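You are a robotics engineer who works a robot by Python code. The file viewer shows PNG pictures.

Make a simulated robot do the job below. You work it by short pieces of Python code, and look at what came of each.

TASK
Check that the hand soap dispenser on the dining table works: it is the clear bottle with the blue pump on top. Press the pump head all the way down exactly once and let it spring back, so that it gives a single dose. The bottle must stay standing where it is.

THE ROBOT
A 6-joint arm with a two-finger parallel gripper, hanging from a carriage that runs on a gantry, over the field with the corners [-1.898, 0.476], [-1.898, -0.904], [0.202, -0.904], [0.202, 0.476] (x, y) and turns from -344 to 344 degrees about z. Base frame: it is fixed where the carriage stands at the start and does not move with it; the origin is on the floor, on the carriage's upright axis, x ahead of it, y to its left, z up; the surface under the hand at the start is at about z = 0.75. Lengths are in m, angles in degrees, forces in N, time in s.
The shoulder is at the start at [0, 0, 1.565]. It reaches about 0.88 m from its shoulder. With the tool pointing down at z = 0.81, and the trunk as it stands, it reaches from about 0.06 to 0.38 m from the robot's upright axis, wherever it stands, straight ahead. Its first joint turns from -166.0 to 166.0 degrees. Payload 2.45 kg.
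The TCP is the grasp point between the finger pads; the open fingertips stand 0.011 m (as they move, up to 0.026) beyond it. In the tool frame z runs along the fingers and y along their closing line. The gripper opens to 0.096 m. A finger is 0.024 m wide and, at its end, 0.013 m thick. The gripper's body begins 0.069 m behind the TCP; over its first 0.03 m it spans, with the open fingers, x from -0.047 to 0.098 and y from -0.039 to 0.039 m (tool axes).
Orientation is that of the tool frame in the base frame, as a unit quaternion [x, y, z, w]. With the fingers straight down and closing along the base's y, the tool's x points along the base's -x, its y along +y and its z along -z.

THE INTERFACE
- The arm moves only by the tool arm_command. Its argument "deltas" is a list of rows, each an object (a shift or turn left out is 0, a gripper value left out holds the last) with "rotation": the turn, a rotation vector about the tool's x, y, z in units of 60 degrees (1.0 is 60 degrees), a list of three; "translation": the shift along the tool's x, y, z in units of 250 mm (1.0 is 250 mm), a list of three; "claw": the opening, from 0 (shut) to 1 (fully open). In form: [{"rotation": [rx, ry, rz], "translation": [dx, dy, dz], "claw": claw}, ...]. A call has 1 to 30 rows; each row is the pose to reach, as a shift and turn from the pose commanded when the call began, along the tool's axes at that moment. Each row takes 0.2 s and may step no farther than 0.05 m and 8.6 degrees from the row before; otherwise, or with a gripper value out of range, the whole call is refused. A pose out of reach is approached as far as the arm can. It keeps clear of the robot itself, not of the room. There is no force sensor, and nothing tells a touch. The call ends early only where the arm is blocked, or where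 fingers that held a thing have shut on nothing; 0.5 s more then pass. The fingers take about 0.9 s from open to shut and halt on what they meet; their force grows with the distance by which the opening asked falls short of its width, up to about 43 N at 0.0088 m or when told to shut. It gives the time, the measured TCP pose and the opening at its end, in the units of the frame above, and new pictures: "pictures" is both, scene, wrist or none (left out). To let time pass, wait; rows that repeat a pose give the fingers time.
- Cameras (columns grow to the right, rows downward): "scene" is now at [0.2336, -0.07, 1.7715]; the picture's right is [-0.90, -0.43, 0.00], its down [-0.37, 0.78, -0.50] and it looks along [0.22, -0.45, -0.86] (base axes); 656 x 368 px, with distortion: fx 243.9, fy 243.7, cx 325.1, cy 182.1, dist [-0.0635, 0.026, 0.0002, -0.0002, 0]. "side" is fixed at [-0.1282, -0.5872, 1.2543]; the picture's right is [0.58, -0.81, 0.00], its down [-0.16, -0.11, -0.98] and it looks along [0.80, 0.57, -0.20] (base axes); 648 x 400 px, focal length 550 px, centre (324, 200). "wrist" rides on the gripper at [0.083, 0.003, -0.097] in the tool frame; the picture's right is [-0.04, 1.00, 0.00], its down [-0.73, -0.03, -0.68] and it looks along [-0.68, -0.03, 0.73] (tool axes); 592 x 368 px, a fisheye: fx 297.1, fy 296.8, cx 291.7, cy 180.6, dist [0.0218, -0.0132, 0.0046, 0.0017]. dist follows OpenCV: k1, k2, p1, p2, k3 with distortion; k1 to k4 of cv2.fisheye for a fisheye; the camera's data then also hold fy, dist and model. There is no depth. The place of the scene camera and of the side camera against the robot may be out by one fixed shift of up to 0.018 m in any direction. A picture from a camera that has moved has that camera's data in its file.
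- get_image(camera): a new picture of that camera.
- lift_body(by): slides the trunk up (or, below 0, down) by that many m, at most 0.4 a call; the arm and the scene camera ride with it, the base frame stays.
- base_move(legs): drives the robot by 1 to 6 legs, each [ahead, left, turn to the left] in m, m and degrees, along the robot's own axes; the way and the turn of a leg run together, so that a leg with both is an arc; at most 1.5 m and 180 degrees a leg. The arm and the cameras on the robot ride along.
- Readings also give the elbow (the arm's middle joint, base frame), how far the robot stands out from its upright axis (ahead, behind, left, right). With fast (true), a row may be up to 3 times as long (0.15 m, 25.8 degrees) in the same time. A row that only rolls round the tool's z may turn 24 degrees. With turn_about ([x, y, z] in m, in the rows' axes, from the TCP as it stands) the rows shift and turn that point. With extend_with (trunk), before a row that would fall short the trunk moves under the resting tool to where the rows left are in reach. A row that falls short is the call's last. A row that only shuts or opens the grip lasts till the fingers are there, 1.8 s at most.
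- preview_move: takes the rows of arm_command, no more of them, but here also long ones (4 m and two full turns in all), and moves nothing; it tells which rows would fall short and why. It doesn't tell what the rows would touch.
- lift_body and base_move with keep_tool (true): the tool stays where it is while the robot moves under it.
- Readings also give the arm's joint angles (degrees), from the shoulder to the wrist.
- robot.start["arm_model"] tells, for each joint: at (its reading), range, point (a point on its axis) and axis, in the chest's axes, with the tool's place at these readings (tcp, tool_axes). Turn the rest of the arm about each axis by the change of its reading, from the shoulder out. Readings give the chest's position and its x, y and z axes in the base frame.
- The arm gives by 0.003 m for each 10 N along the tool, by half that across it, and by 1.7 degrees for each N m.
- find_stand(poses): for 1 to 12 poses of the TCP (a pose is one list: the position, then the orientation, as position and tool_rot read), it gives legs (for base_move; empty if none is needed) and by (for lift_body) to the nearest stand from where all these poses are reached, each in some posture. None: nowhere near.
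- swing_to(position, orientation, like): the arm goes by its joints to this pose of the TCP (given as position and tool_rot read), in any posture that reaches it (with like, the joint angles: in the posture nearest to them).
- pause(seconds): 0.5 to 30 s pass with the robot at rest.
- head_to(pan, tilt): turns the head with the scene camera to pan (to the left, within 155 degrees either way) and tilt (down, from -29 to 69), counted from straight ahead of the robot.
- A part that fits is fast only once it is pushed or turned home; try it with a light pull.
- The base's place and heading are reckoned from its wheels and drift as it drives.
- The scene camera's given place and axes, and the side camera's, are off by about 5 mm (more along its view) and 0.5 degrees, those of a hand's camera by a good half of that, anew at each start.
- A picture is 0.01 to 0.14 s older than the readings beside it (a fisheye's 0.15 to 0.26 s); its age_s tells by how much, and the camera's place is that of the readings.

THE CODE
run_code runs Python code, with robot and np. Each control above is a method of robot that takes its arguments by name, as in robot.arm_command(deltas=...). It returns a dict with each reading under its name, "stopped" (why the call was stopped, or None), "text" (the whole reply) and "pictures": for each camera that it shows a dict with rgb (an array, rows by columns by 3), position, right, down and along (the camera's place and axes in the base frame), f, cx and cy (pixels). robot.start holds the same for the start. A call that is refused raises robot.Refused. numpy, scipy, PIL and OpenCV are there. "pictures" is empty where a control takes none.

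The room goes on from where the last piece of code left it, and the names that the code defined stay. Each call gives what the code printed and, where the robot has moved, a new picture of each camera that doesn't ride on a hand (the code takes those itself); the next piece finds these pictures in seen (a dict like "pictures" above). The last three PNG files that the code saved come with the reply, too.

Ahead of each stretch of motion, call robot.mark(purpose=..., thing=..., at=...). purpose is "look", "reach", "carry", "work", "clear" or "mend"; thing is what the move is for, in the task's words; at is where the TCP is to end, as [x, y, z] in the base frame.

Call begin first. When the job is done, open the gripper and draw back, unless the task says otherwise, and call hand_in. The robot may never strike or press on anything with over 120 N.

Request:
begin()

```text
The code runs in /workdir/runs/start0.
time_s: 0.0
position: [0.3679, -0.3795, 1.1433]
tool_rot: [0.0, 1.0, 0.0, 0.0]
opening: 0.0959
joint angles: [45.8, 34.4, 0.0, 75.7, 0.0, -110.1, -45.8]
elbow: [0.1601, -0.1649, 1.2938]
trunk travel left (down, up): [-0.519, 0.083]
robot x, y, heading: [0.0016, -0.0004, -0.0]
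stands out: [0.421, 0.097, 0.097, 0.449]
chest position: [0.0006, 0.0004, 1.5665]
chest axes: [[1.0, 0.0, 0.0], [0.0, 1.0, 0.0], [0.0, 0.0, 1.0]]
head pan, tilt: [-64.3, 59.8]
at 0 s; pictures: scene, side
```

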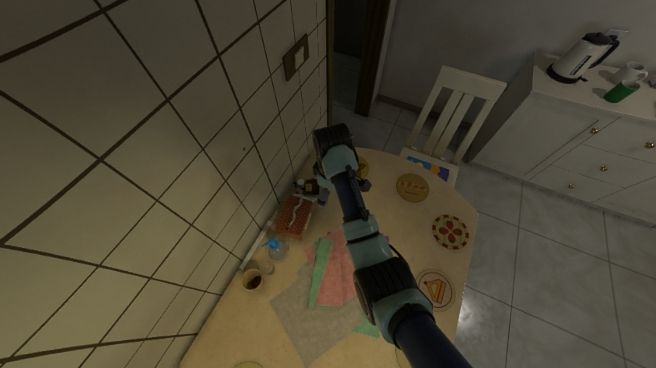

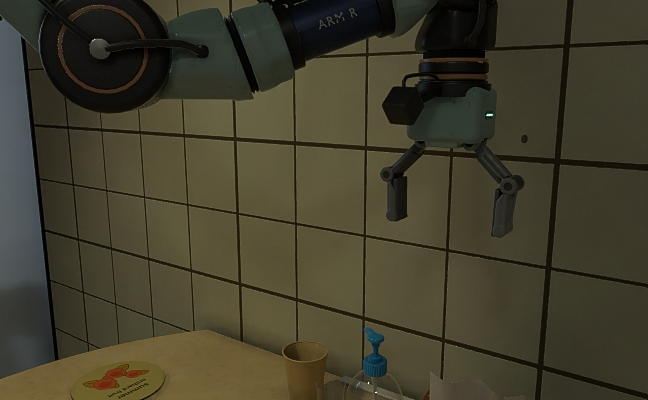

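```python
from PIL import Image
import cv2
print(robot.start.keys())
print(robot.start['arm_model'])
P={}
for c in ['scene','side','wrist']:
    r=robot.get_image(camera=c)
    P[c]=r['pictures'][c]
    print(c,{k:v for k,v in P[c].items() if k!='rgb'})
def crop(p,box,s,name,gain=1.0):
    im=Image.fromarray(np.clip(p['rgb'].astype(float)*gain,0,255).astype(np.uint8)).crop(box)
    im=im.resize((im.width*s,im.height*s),Image.BICUBIC); im.save(name)
crop(P['scene'],(230,180,340,300),8,'a.png',1.6)
crop(P['side'],(270,300,450,400),6,'b.png',1.6)
crop(P['wrist'],(0,0,592,368),2,'c.png',1.3)
```

```text
dict_keys(['stopped', 'text', 'time_s', 'position', 'tool_rot', 'opening', 'joint angles', 'elbow', 'trunk travel left (down, up)', 'robot x, y, heading', 'stands out', 'chest position', 'chest axes', 'head pan, tilt', 'pictures', 'arm_model'])
{'at': [45.85, 34.43, 0.0, 75.71, 0.0, -110.14, -45.85], 'range': [[-164.0, 164.0], [-66.0, 124.0], [0.0, 0.0], [2.0, 147.0], [-164.0, 164.0], [-115.0, 55.0], [-172.0, 172.0]], 'point': [[0.0, 0.0, 0.1009], [0.0, 0.0, 0.0], [0.0418, -0.0431, -0.0876], [0.1604, -0.1652, -0.2713], [0.2327, -0.2397, -0.2721], [0.3679, -0.379, -0.2009], [0.3679, -0.379, -0.2709]], 'axis': [[0.0, 0.0, -1.0], [-0.7175, -0.6966, 0.0], [0.0, 0.0, 0.0], [-0.7175, -0.6966, 0.0], [0.654, -0.6736, 0.3443], [-0.7175, -0.6966, 0.0], [-0.0001, 0.0, -1.0]], 'slides': [False, False, False, False, False, False, False], 'tcp': [0.3679, -0.379, -0.4225], 'tool_axes': [[-1.0, 0.0, 0.0001], [0.0, 1.0, 0.0], [-0.0001, 0.0, -1.0]]}
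scene {'position': array([ 0.2336, -0.07  ,  1.7715]), 'right': array([-0.9014, -0.433 ,  0.    ]), 'down': array([-0.3744,  0.7794, -0.5024]), 'along': array([ 0.2175, -0.4528, -0.8647]), 'f': 243.9, 'cx': 325.1, 'cy': 182.1, 'fy': 243.7, 'dist': array([-0.0635,  0.026 ,  0.0002, -0.0002,  0.    ]), 'model': 'radial', 'age_s': 0.031}
side {'position': array([-0.1282, -0.5872,  1.2543]), 'right': array([ 0.583 , -0.8125,  0.    ]), 'down': array([-0.1598, -0.1147, -0.9805]), 'along': array([ 0.7966,  0.5716, -0.1967]), 'f': 549.5, 'cx': 324.0, 'cy': 200.0, 'age_s': 0.095}
wrist {'position': array([ 0.2841, -0.3761,  1.2403]), 'right': array([0.0399, 0.9992, 0.0014]), 'down': array([ 0.7341, -0.0303,  0.6783]), 'along': array([ 0.6778, -0.0261, -0.7348]), 'f': 297.1, 'cx': 291.7, 'cy': 180.6, 'fy': 296.8, 'dist': array([ 0.0218, -0.0132,  0.0046,  0.0017]), 'model': 'fisheye', 'age_s': 0.234}
at 0 s; pictures: a.png, b.png, c.png
```

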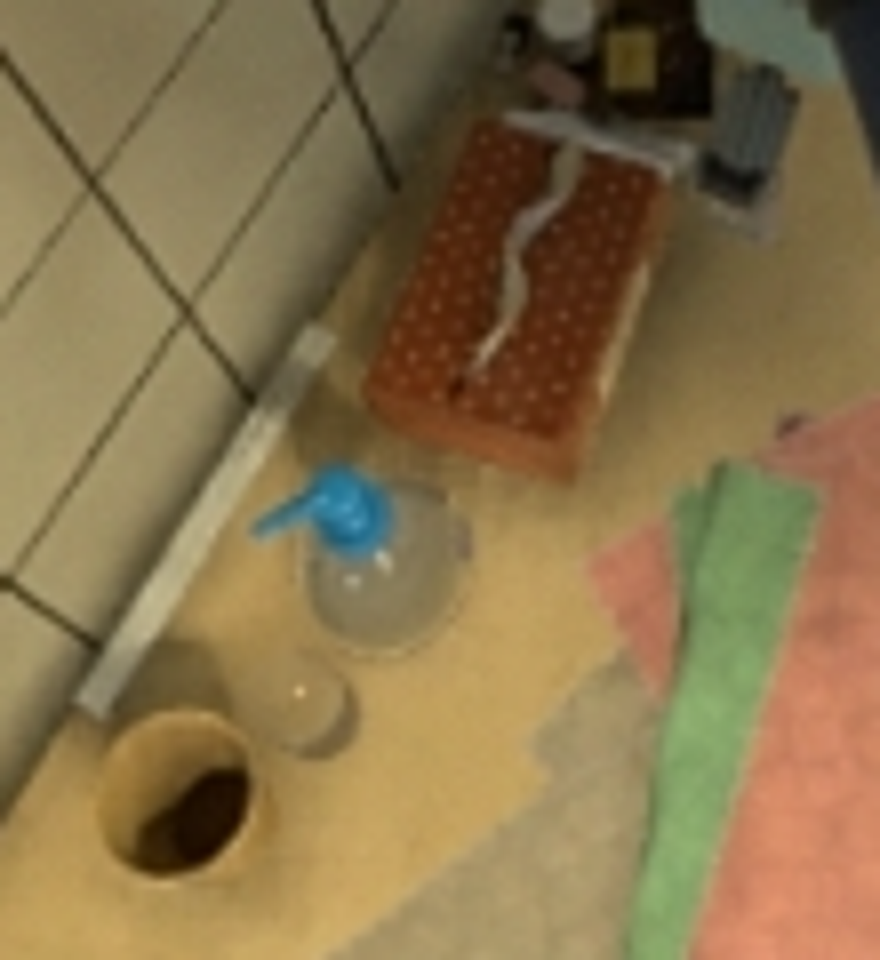

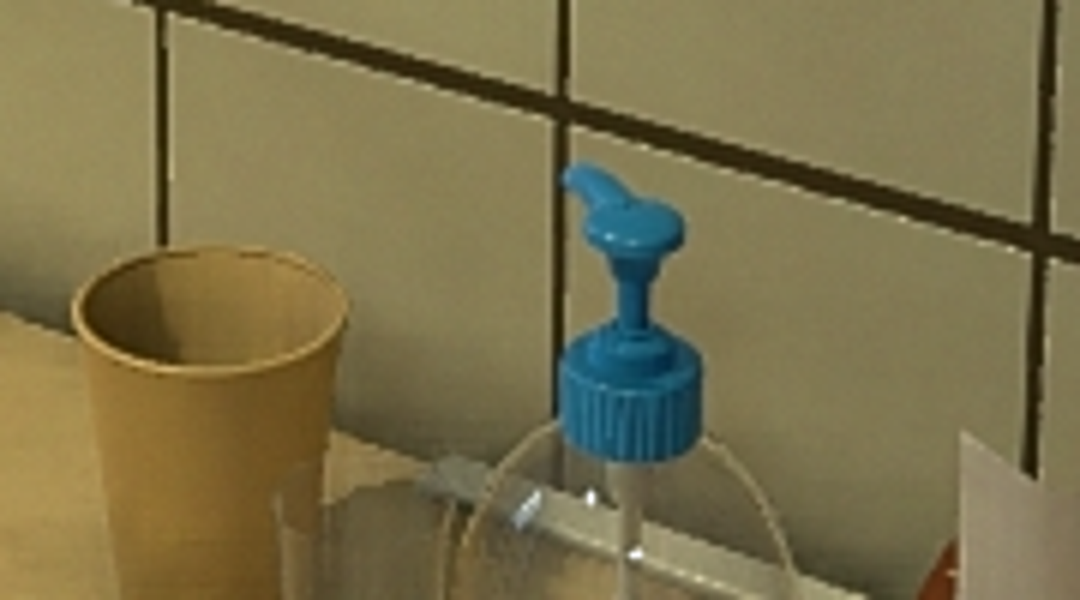

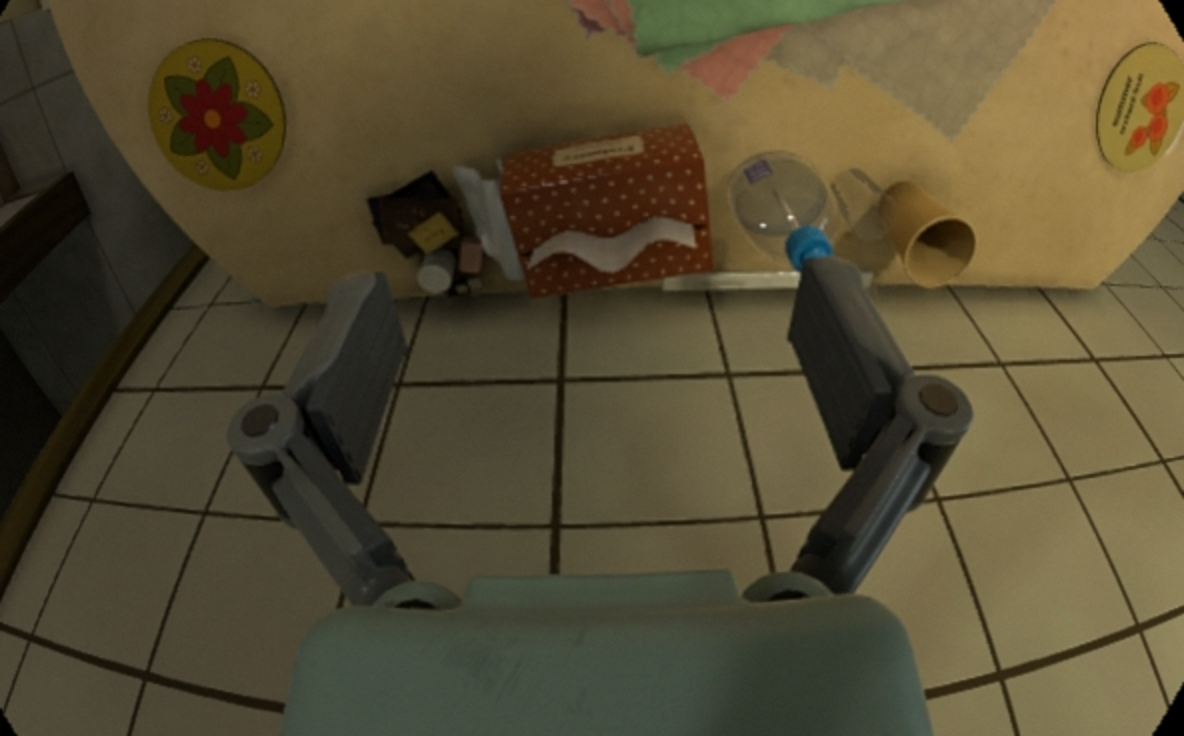

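```python
def ray(p,u,v):
    K=np.array([[p['f'],0,p['cx']],[0,p.get('fy',p['f']),p['cy']],[0,0,1.]])
    pt=np.array([[[u,v]]],float)
    if p.get('model')=='fisheye': x,y=cv2.fisheye.undistortPoints(pt,K,np.array(p['dist'],float))[0,0]
    elif 'dist' in p: x,y=cv2.undistortPoints(pt,K,np.array(p['dist'],float))[0,0]
    else: x,y=(u-p['cx'])/p['f'],(v-p['cy'])/p['f']
    d=x*p['right']+y*p['down']+p['along']; return np.array(p['position']),d/np.linalg.norm(d)
def proj(p,X):
    K=np.array([[p['f'],0,p['cx']],[0,p.get('fy',p['f']),p['cy']],[0,0,1.]])
    d=np.array(X)-p['position']; c=np.array([[[d@p['right'],d@p['down'],d@p['along']]]])
    if p.get('model')=='fisheye': return cv2.fisheye.projectPoints(c,np.zeros(3),np.zeros(3),K,np.array(p['dist'],float))[0].ravel()
    return cv2.projectPoints(c,np.zeros(3),np.zeros(3),K,np.array(p.get('dist',np.zeros(5)),float))[0].ravel()
def tri(rs):
    A=np.zeros((3,3));b=np.zeros(3)
    for o,d in rs:
        M=np.eye(3)-np.outer(d,d);A+=M;b+=M@o
    X=np.linalg.solve(A,b)
    return X.round(4),[round(float(np.linalg.norm(np.cross(X-o,d))),4) for o,d in rs]
def atz(r,z): o,d=r; return o+d*(z-o[2])/d[2]
print('head',tri([ray(P['side'],375.3,336.2),ray(P['scene'],271.6,240.4)]))
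print('nozzle',tri([ray(P['side'],365.5,328.5),ray(P['scene'],261.5,245.6)]))
rs=[ray(P['side'],374.8,365),ray(P['scene'],274,244.5),ray(P['wrist'],404,123)]
print('collar',tri(rs),tri(rs[:2]),tri(rs[::2]),tri(rs[1:]))
print('cup',tri([ray(P['side'],304.5,351.2),ray(P['scene'],251.5,279),ray(P['wrist'],469.5,126)]),tri([ray(P['side'],304.5,351.2),ray(P['wrist'],469.5,126)]))
t=np.array(robot.start['position'])
for dy in (-.048,.048): print(proj(P['side'],t+[0,dy,-0.011]),proj(P['wrist'],t+[0,dy,-0.011]),proj(P['scene'],t+[0,dy,-0.011]))
print(atz(ray(P['wrist'],300,147),.75),atz(ray(P['wrist'],500,144),.75))
crop(P['side'],(360,130,540,250),6,'a.png',1.8)
crop(P['wrist'],(350,60,500,170),7,'b.png',1.5)
```

```text
head (array([ 0.5187, -0.2172,  0.9053]), [0.0024, 0.0024])
nozzle (array([ 0.5434, -0.1856,  0.8996]), [0.0024, 0.0024])
collar (array([ 0.5179, -0.2148,  0.8614]), [0.0024, 0.0023, 0.0035]) (array([ 0.5181, -0.2164,  0.8596]), [0.0012, 0.0012]) (array([ 0.5241, -0.2097,  0.8548]), [0.0017, 0.0017]) (array([ 0.5148, -0.2152,  0.8704]), [0.0009, 0.0009])
cup (array([ 0.5343, -0.0734,  0.8357]), [0.0031, 0.0019, 0.004]) (array([ 0.5448, -0.0628,  0.8255]), [0.0012, 0.0012])
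[495.66122058 223.71052239] [191.51889884 159.4451565 ] [336.16162657 179.55037389]
[403.18614855 210.70662748] [392.69024741 152.94636095] [322.37465186 205.41579318]
[ 0.6437039  -0.37285214  0.75      ] [0.63860508 0.1045956  0.75      ]
at 0 s; pictures: a.png, b.png
```

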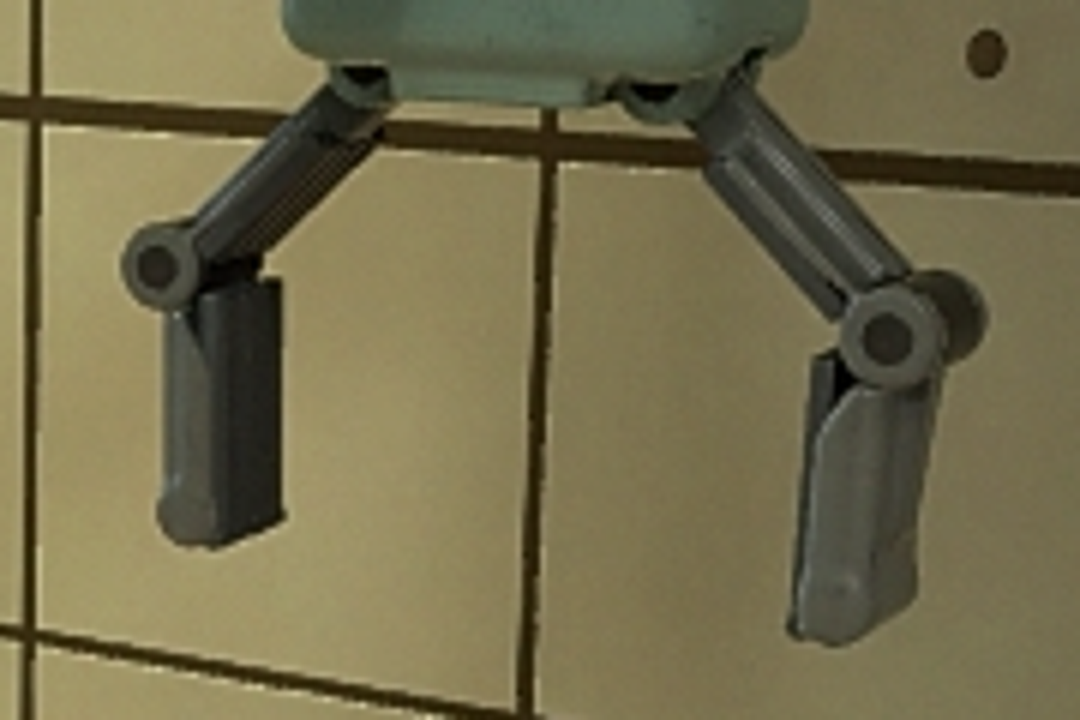

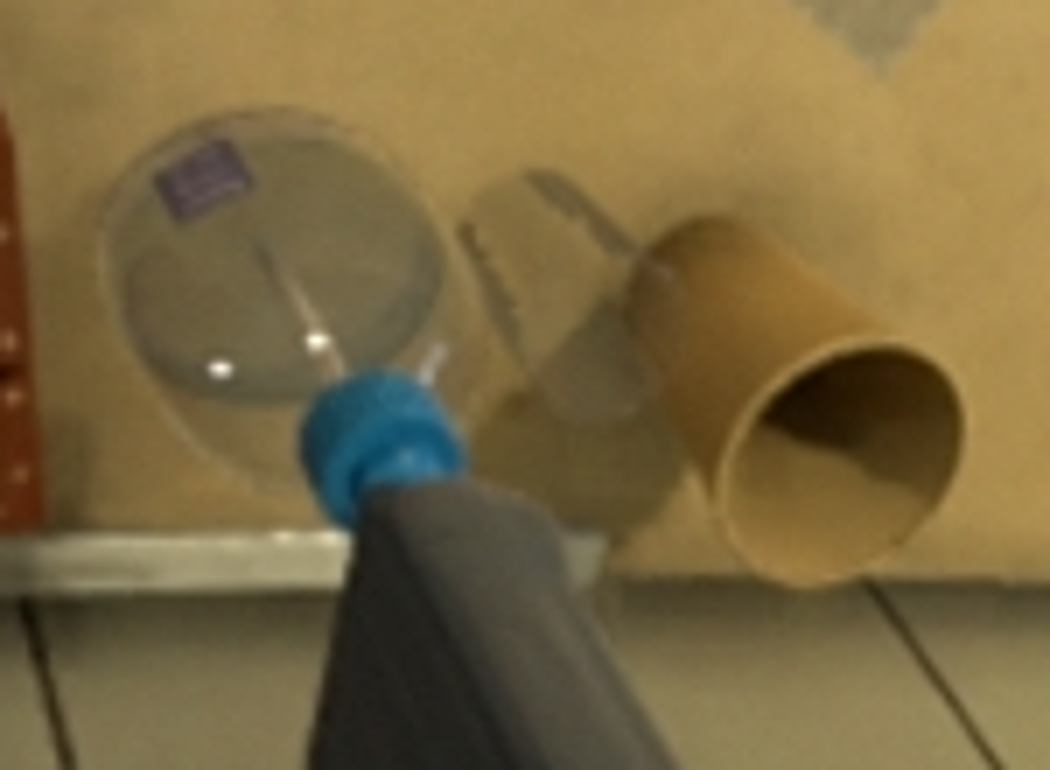

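```python
q=[0,1,0,0]
r=robot.find_stand(poses=[[0.52,-0.215,0.99]+q,[0.52,-0.215,0.90]+q]); print(r['text'])
from scipy.spatial.transform import Rotation as R
Rt=R.from_quat(q).as_matrix()
cmd=np.array(robot.start['position'])
r=robot.preview_move(deltas=[{'translation':list(Rt.T@(np.array(p)-cmd)/.25)} for p in ([0.52,-0.215,0.99],[0.52,-0.215,0.90])]); print(r['text'])
print('tissue corner',tri([ray(P['side'],430,371.5),ray(P['wrist'],347,121)]))
```

```text
legs: [[0.15, -0.075, 0.0]]
by: -0.1
would fall short: row 2 (row 2: the arm is stretched; short by 0.09 m and 0.0 degrees; the last pose is in reach with the trunk moved by -0.2 m; with extend_with the robot looks for a place from which the rows are in reach)
tissue corner (array([ 0.5019, -0.3079,  0.8852]), [0.0012, 0.0012])
at 0 s; pictures: scene, side
```

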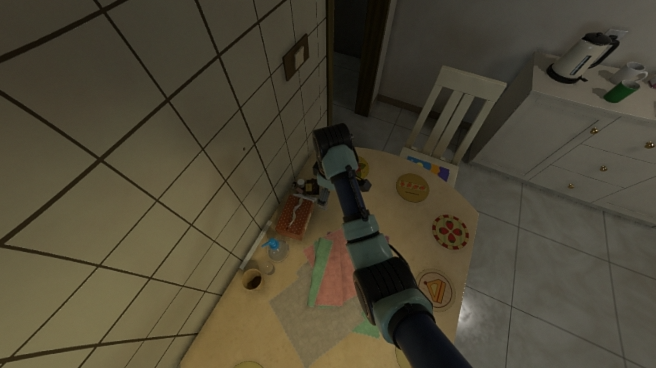

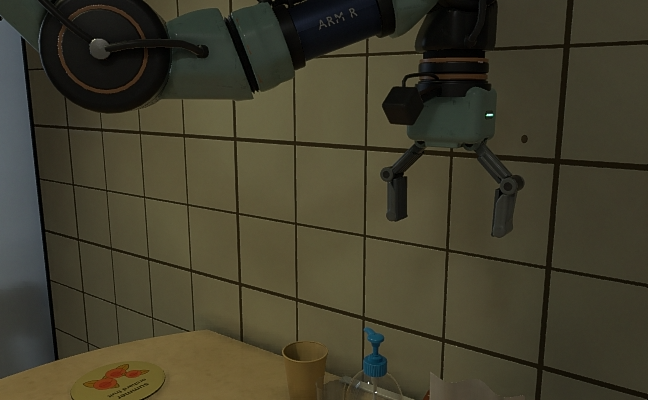

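```python
robot.mark(purpose="reach",thing="pump head of the hand soap dispenser",at=[0.52,-0.215,0.975])
r=robot.base_move(legs=[[0.14,0,0]]); print(r['text'])
r1=r
W1=robot.get_image(camera='wrist')['pictures']['wrist']
crop(W1,(0,0,592,368),2,'a.png',1.3)
uv=proj(W1,[0.52,-0.215,0.91]);print(uv, W1['position'])
b=(int(uv[0])-60,int(uv[1])-50,int(uv[0])+60,int(uv[1])+40);print(b)
crop(W1,b,8,'b.png',1.4)
```

```text
time_s: 1.5
position: [0.5067, -0.3787, 1.1428]
tool_rot: [0.001, 1.0, 0.0, 0.0]
opening: 0.0959
joint angles: [45.8, 34.4, 0.0, 75.7, 0.0, -110.2, -45.8]
elbow: [0.2965, -0.1669, 1.294]
trunk travel left (down, up): [-0.519, 0.083]
robot x, y, heading: [0.1422, -0.0006, 0.1]
stands out: [0.421, 0.097, 0.097, 0.449]
chest position: [0.1393, 0.0007, 1.5664]
chest axes: [[1.0, -0.0017, 0.0], [0.0017, 1.0, 0.0], [0.0, 0.0, 1.0]]
head pan, tilt: [-64.3, 59.8]
[430.38581426  47.3898324 ] [ 0.4224 -0.3756  1.2402]
(370, -3, 490, 87)
at 2 s; pictures: scene, side, a.png, b.png
```

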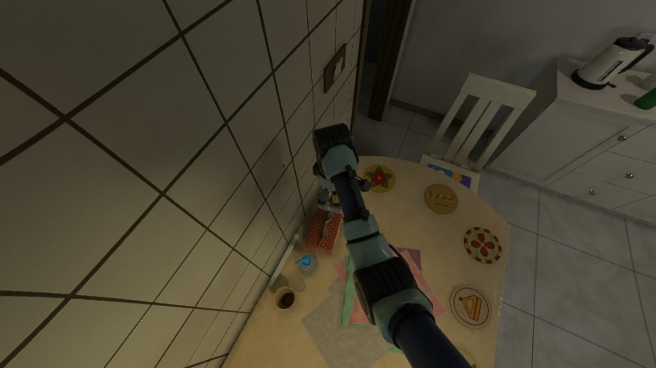

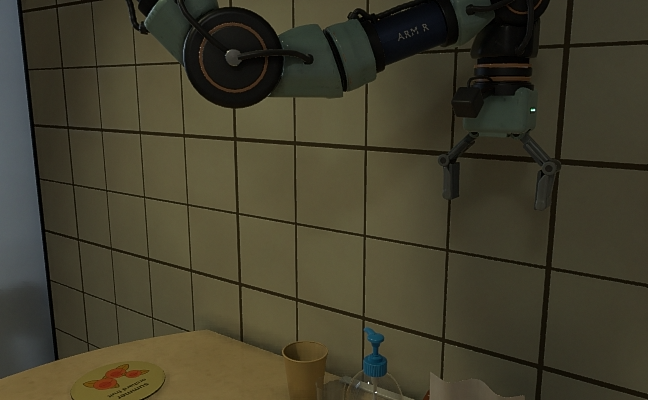

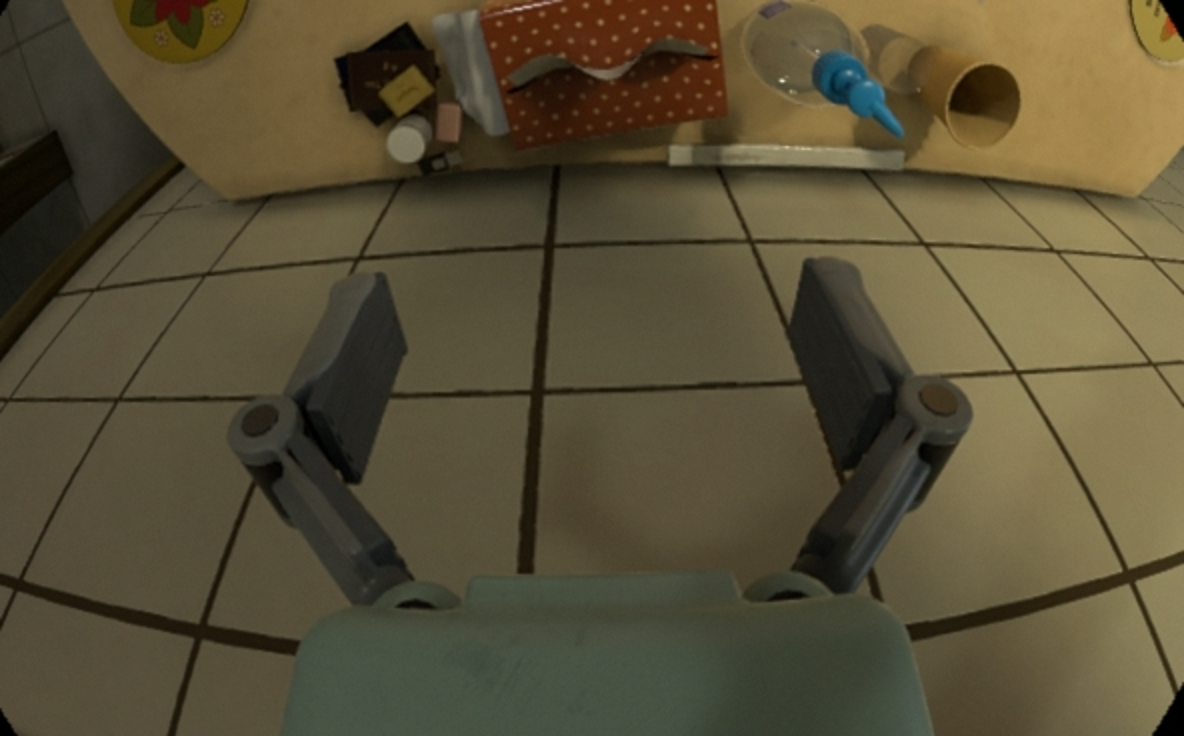

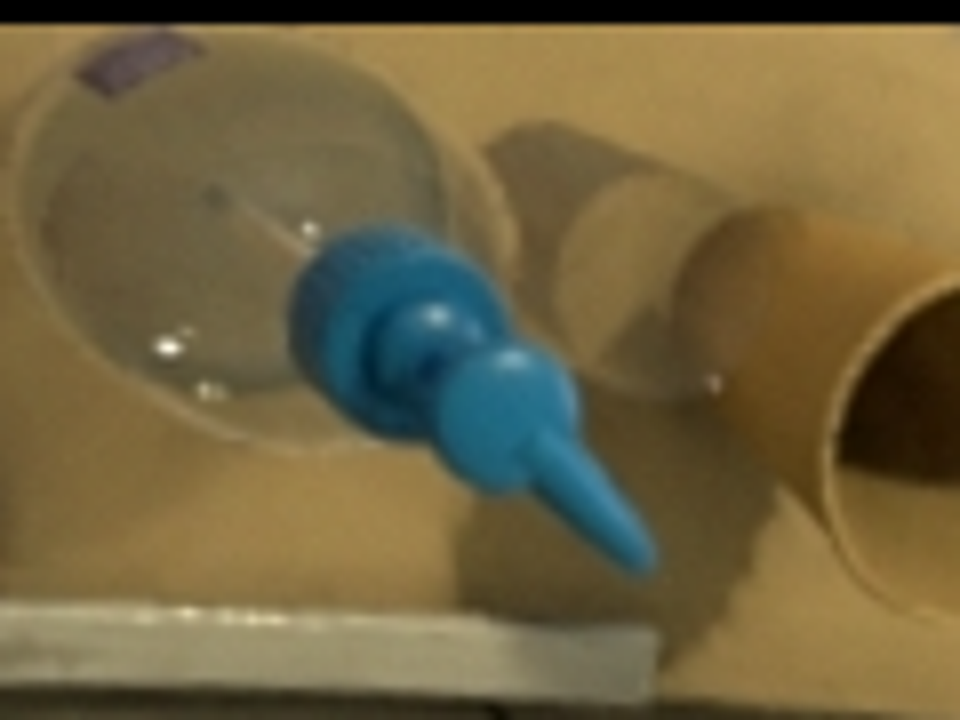

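```python
S1=dict(seen)
print(tri([ray(P['side'],375.3,336.2),ray(P['scene'],271.6,240.4),ray(W1,433,48.75)]))
cmd=np.array(r1['position']); Rt=R.from_quat(r1['tool_rot']).as_matrix()
def rows_to(p,n,claw=None,ease=True):
    d=Rt.T@(np.array(p)-cmd)/.25; out=[]
    for i in range(1,n+1):
        s=i/n; e=(1-np.cos(np.pi*s))/2 if ease else s
        row={'translation':[float(x) for x in d*e]}
        if claw is not None: row['claw']=float(claw[0]+(claw[1]-claw[0])*min(1,s*1.3))
        out.append(row)
    return out
tgt=np.array([0.519,-0.214,0.99])
pv=robot.preview_move(deltas=rows_to(tgt,1)+rows_to([0.52,-0.214,0.90],1));print(pv['text'])
if 'row' not in pv['text'].split('short:')[-1]:
    robot.mark(purpose="reach",thing="pump head of the hand soap dispenser",at=list(map(float,tgt)))
    r2=robot.arm_command(deltas=rows_to(tgt,8,claw=(1,0))); cmd=tgt.copy(); print(r2['text'])
    W2=robot.get_image(camera='wrist')['pictures']['wrist']
    D2=robot.get_image(camera='side')['pictures']['side']
    crop(W2,(0,0,592,368),2,'a.png',1.3)
    crop(W2,(240,40,360,160),8,'b.png',1.4)
    crop(D2,(320,260,440,390),8,'c.png',1.7)
```

```text
(array([ 0.5198, -0.2149,  0.9071]), [0.0035, 0.0038, 0.0049])
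every row is in reach
at 2 s; pictures: scene, side
```

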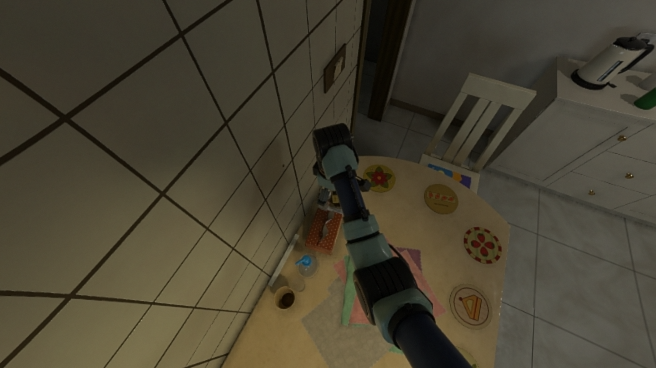

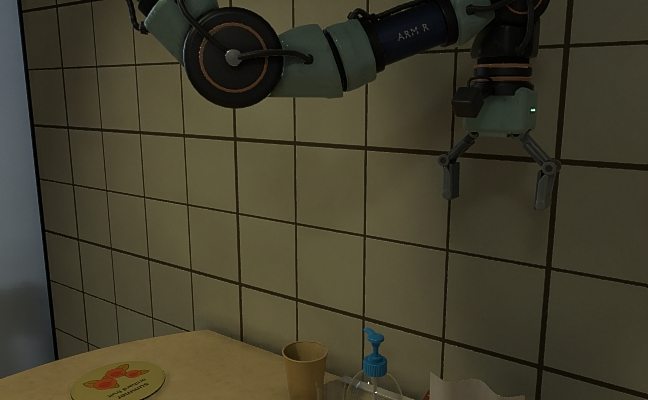

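```python
robot.mark(purpose="reach",thing="pump head of the hand soap dispenser",at=list(map(float,tgt)))
r2=robot.arm_command(deltas=rows_to(tgt,8,claw=(1,0))); cmd=tgt.copy(); print(r2['text'])
W2=robot.get_image(camera='wrist')['pictures']['wrist']
D2=robot.get_image(camera='side')['pictures']['side']
crop(W2,(0,0,592,368),2,'a.png',1.3)
crop(W2,(240,40,360,160),8,'b.png',1.4)
crop(D2,(320,260,440,390),8,'c.png',1.7)
```

```text
time_s: 3.6
position: [0.5186, -0.2141, 0.9893]
tool_rot: [0.001, 1.0, 0.0, -0.001]
opening: 0.0003
joint angles: [29.4, 15.7, 0.0, 76.8, -0.1, -92.6, -29.3]
elbow: [0.2554, -0.0614, 1.2331]
joints allow a turn about the tool's z of: [200.0, -140.0]
trunk travel left (down, up): [-0.519, 0.083]
robot x, y, heading: [0.1383, -0.0028, -0.1]
stands out: [0.431, 0.094, 0.094, 0.265]
chest position: [0.1396, -0.0004, 1.5658]
chest axes: [[1.0, -0.0017, 0.0001], [0.0017, 1.0, 0.0], [-0.0001, 0.0, 1.0]]
head pan, tilt: [-64.3, 59.8]
at 4 s; pictures: scene, side, a.png, b.png, c.png
```

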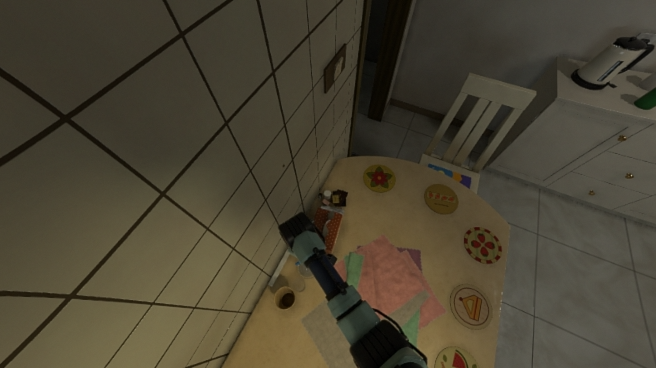

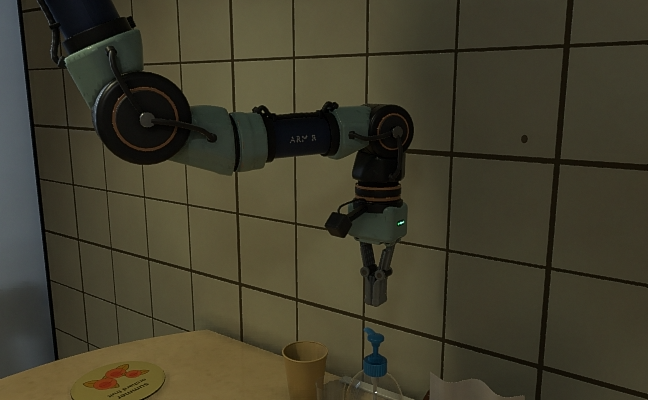

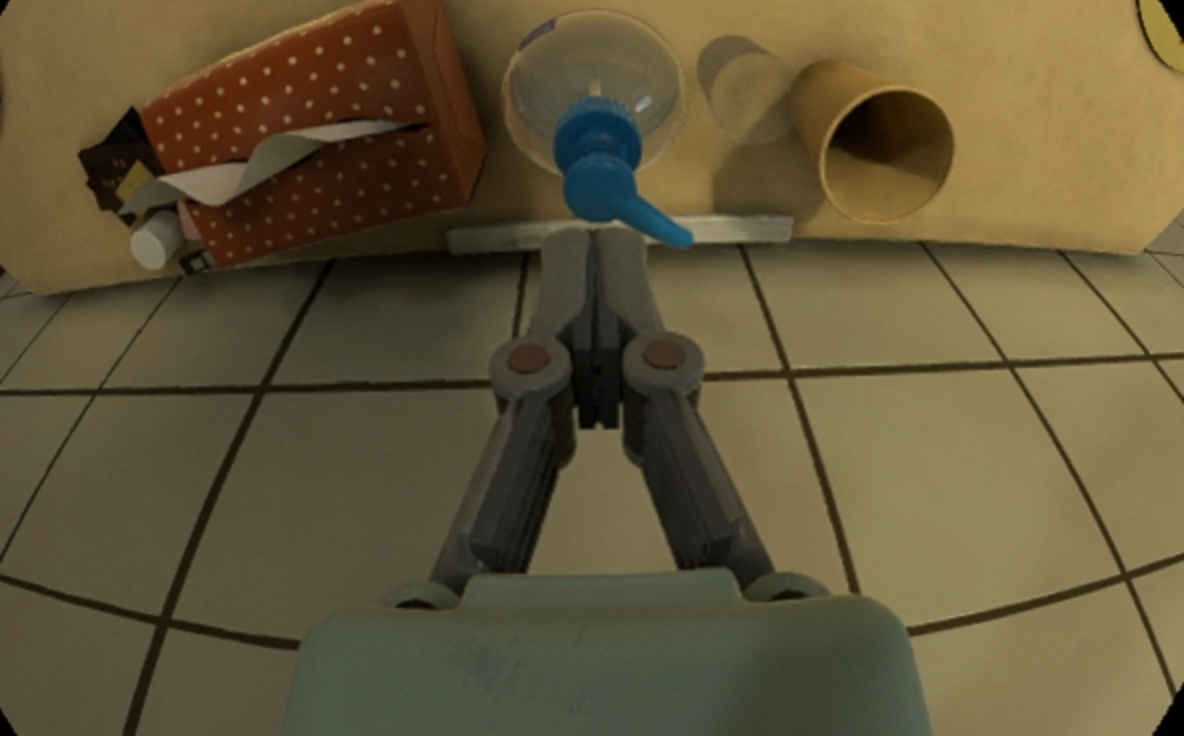

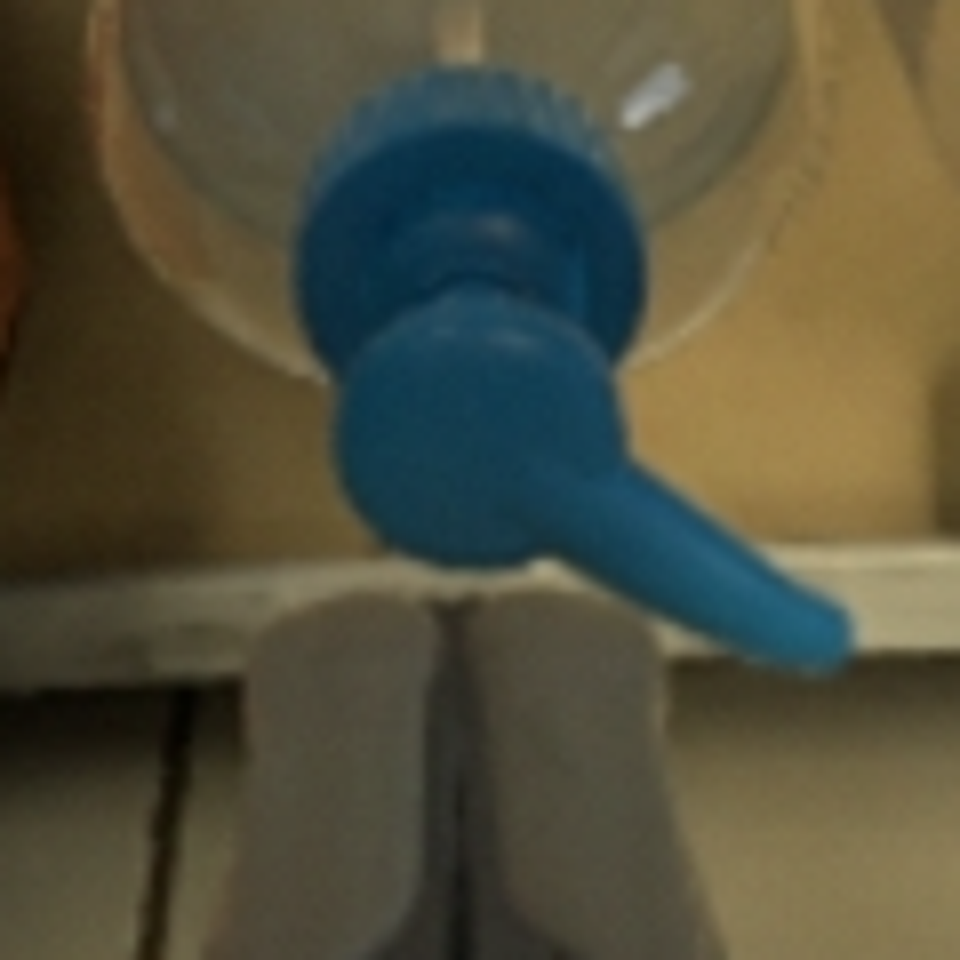

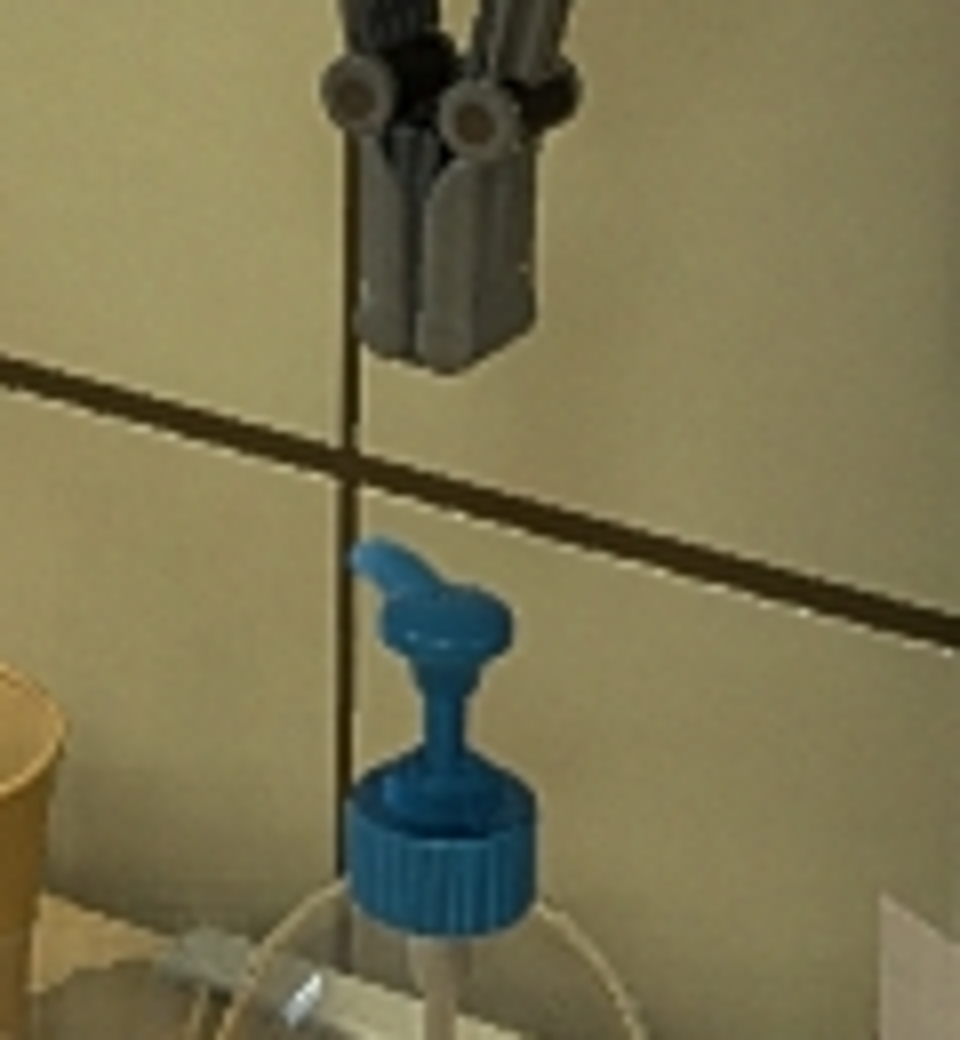

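```python
t=np.array(r2['position'])
print('wrist only',tri([ray(W1,433,48.75),ray(W2,299.5,93.9)]))
print('nozzle',tri([ray(W1,370+645/8-.5,-3+562/8-.5),ray(W2,240+835/8-.5,40+645/8-.5)]))
print('tip near edge proj',proj(W2,t+[-.012,0,-.026]),'seen',(296,114.5))
print('side tip centre',proj(D2,t+[0,0,-.026]),'near R',proj(D2,t+[-.012,-.0065,-.026]),'seen',(320+447/8-.5,260+375/8-.5),'near L',proj(D2,t+[-.012,.0065,-.026]),'seen',(320+388/8-.5,260+358/8-.5))
off=np.array([320+417.5/8-.5,260+366.5/8-.5])-proj(D2,t+[-.012,0,-.026]);print(off)
offw=np.array([296,114.5])-proj(W2,t+[-.012,0,-.026]);print(offw)
hs=np.array([320+448/8-.5,260+612/8-.5])
print('rel',tri([ray(D2,*(hs-off)),ray(W2,*(np.array([299.5,93.9])-offw))]))
print('rel2',tri([ray(D2,*(hs-off)),ray(W2,*(np.array([299.5,93.9])-offw*.72))]))
print('wrist corr',tri([ray(W1,*(np.array([433,48.75])-offw*.6)),ray(W2,*(np.array([299.5,93.9])-offw*.8))]))
for z in np.arange(0.87,0.925,0.005): print(round(z,3),((proj(D2,[0.52,-0.213,z])+off+.5-[320,260])*8).round())
crop(D2,(355,320,395,385),16,'c.png',2)
```

```text
wrist only (array([ 0.5231, -0.2093,  0.9068]), [0.0007, 0.0007])
nozzle (array([ 0.5462, -0.1781,  0.9035]), [0.001, 0.001])
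tip near edge proj [290.4659598  113.56320956] seen (296, 114.5)
side tip centre [375.70941076 297.32829115] near R [375.37822198 300.89528439] seen (375.375, 306.375) near L [367.4466036  298.88337179] seen (368.0, 304.25)
[0.29407052 5.42798717]
[5.5340402  0.93679044]
rel (array([ 0.521 , -0.2128,  0.911 ]), [0.0002, 0.0002])
rel2 (array([ 0.5218, -0.212 ,  0.9105]), [0.0005, 0.0005])
wrist corr (array([ 0.5238, -0.2122,  0.9036]), [0.0008, 0.0008])
0.87 [441. 824.]
0.875 [442. 799.]
0.88 [442. 773.]
0.885 [443. 748.]
0.89 [443. 722.]
0.895 [444. 697.]
0.9 [444. 671.]
0.905 [445. 646.]
0.91 [445. 620.]
0.915 [446. 594.]
0.92 [446. 569.]
0.925 [447. 543.]
at 4 s; pictures: c.png
```

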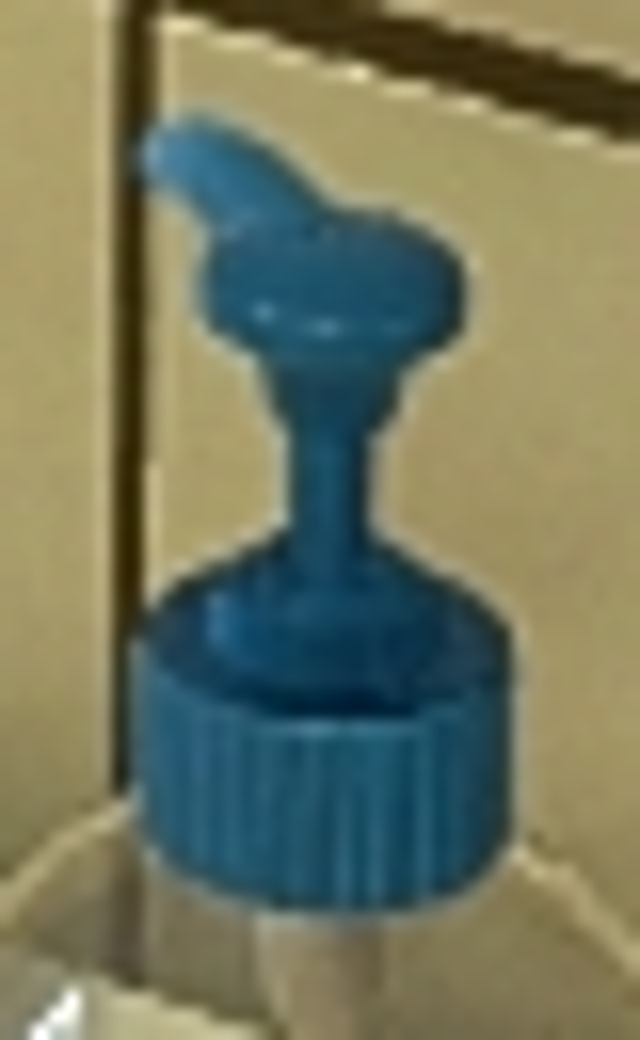

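```python
tgt=np.array([0.5217,-0.2124,0.944])
robot.mark(purpose="reach",thing="pump head of the hand soap dispenser",at=list(map(float,tgt)))
r3=robot.arm_command(deltas=rows_to(tgt,4)); cmd=tgt.copy(); print(r3['text'])
def look():
    W=robot.get_image(camera='wrist')['pictures']['wrist']
    D=robot.get_image(camera='side')['pictures']['side']
    crop(W,(210,0,390,160),6,'b.png',1.5)
    crop(D,(335,300,415,400),10,'c.png',1.8)
    return W,D
W3,D3=look()
```

```text
time_s: 4.7
position: [0.5216, -0.2138, 0.9435]
tool_rot: [0.0, 1.0, 0.001, -0.002]
opening: 0.0003
joint angles: [29.1, 17.4, 0.0, 65.5, 0.0, -83.1, -29.0]
elbow: [0.2659, -0.0704, 1.2377]
joints allow a turn about the tool's z of: [200.0, -140.0]
trunk travel left (down, up): [-0.519, 0.083]
robot x, y, heading: [0.1383, -0.0028, -0.1]
stands out: [0.434, 0.094, 0.094, 0.264]
chest position: [0.1396, -0.0004, 1.5658]
chest axes: [[1.0, -0.0017, 0.0001], [0.0017, 1.0, 0.0], [-0.0001, 0.0, 1.0]]
head pan, tilt: [-64.3, 59.8]
at 5 s; pictures: scene, side, b.png, c.png
```

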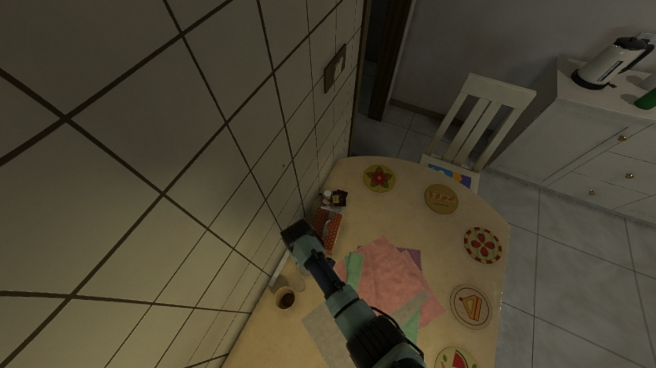

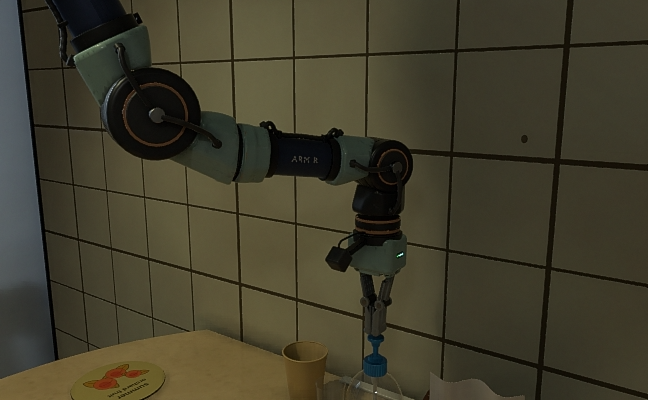

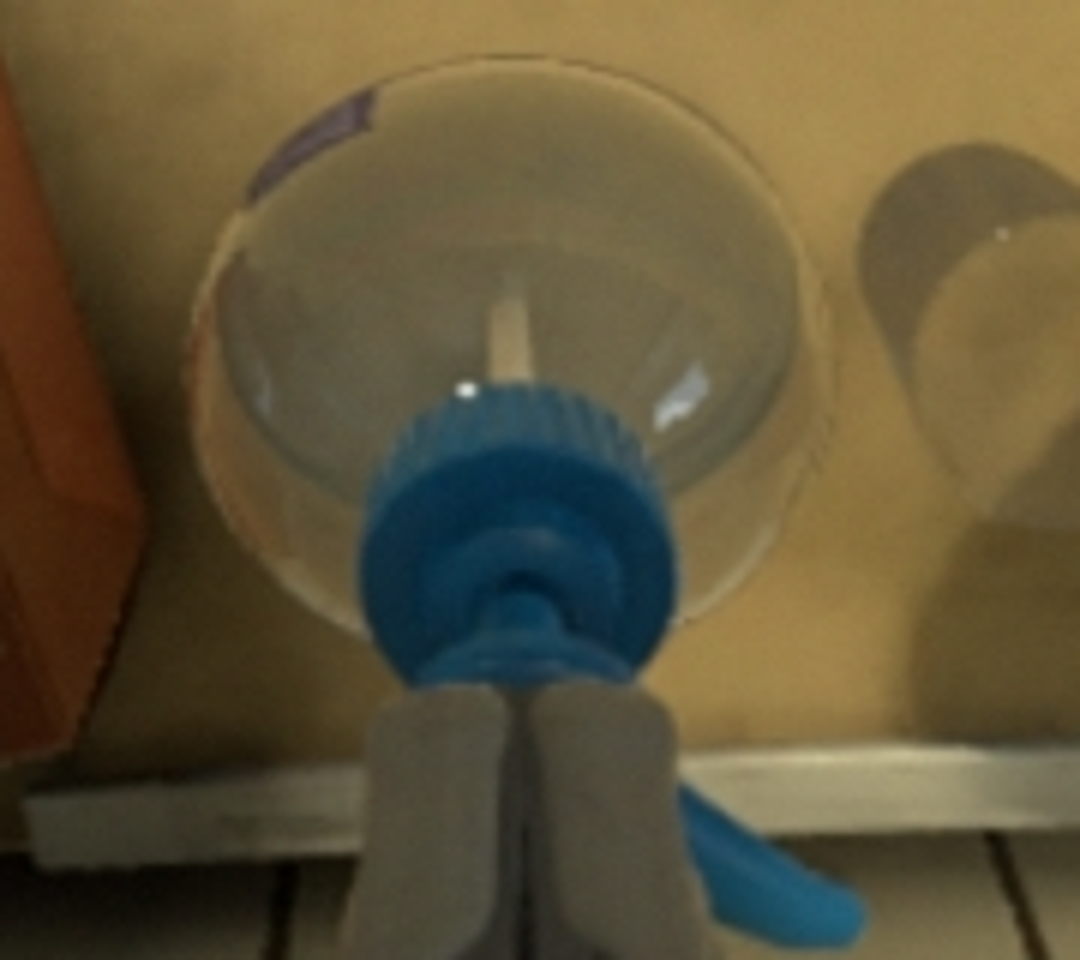

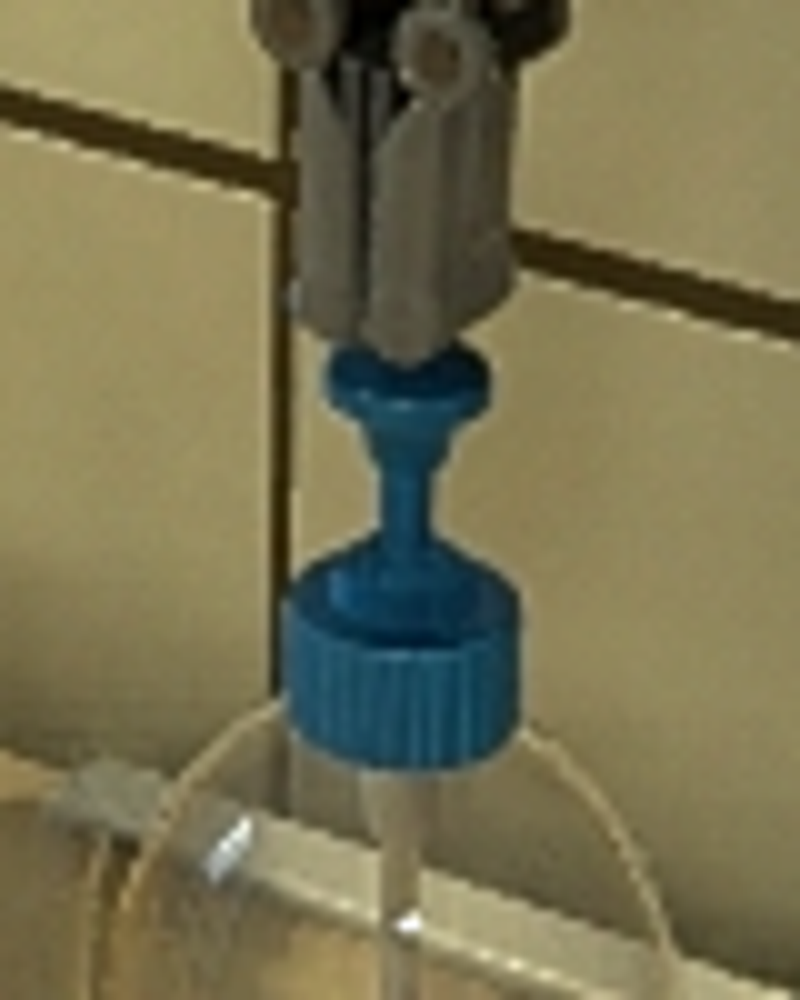

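```python
tgt=np.array([0.5217,-0.2124,0.915])
robot.mark(purpose="work",thing="pump head of the hand soap dispenser",at=list(map(float,tgt)))
r4=robot.arm_command(deltas=rows_to(tgt,6)); cmd=tgt.copy(); print(r4['stopped'],r4['text'])
W4,D4=look()
```

```text
None time_s: 6.2
position: [0.5244, -0.2148, 0.926]
tool_rot: [0.0, 1.0, 0.001, -0.001]
opening: 0.0003
joint angles: [29.1, 19.0, 0.0, 59.3, 0.1, -78.6, -29.1]
elbow: [0.2722, -0.0707, 1.2439]
joints allow a turn about the tool's z of: [200.0, -140.0]
trunk travel left (down, up): [-0.519, 0.083]
robot x, y, heading: [0.1382, -0.0028, -0.1]
stands out: [0.436, 0.094, 0.094, 0.265]
chest position: [0.1398, -0.0005, 1.5661]
chest axes: [[1.0, -0.0017, 0.0005], [0.0017, 1.0, -0.0002], [-0.0005, 0.0002, 1.0]]
head pan, tilt: [-64.3, 59.8]
at 7 s; pictures: scene, side, b.png, c.png
```

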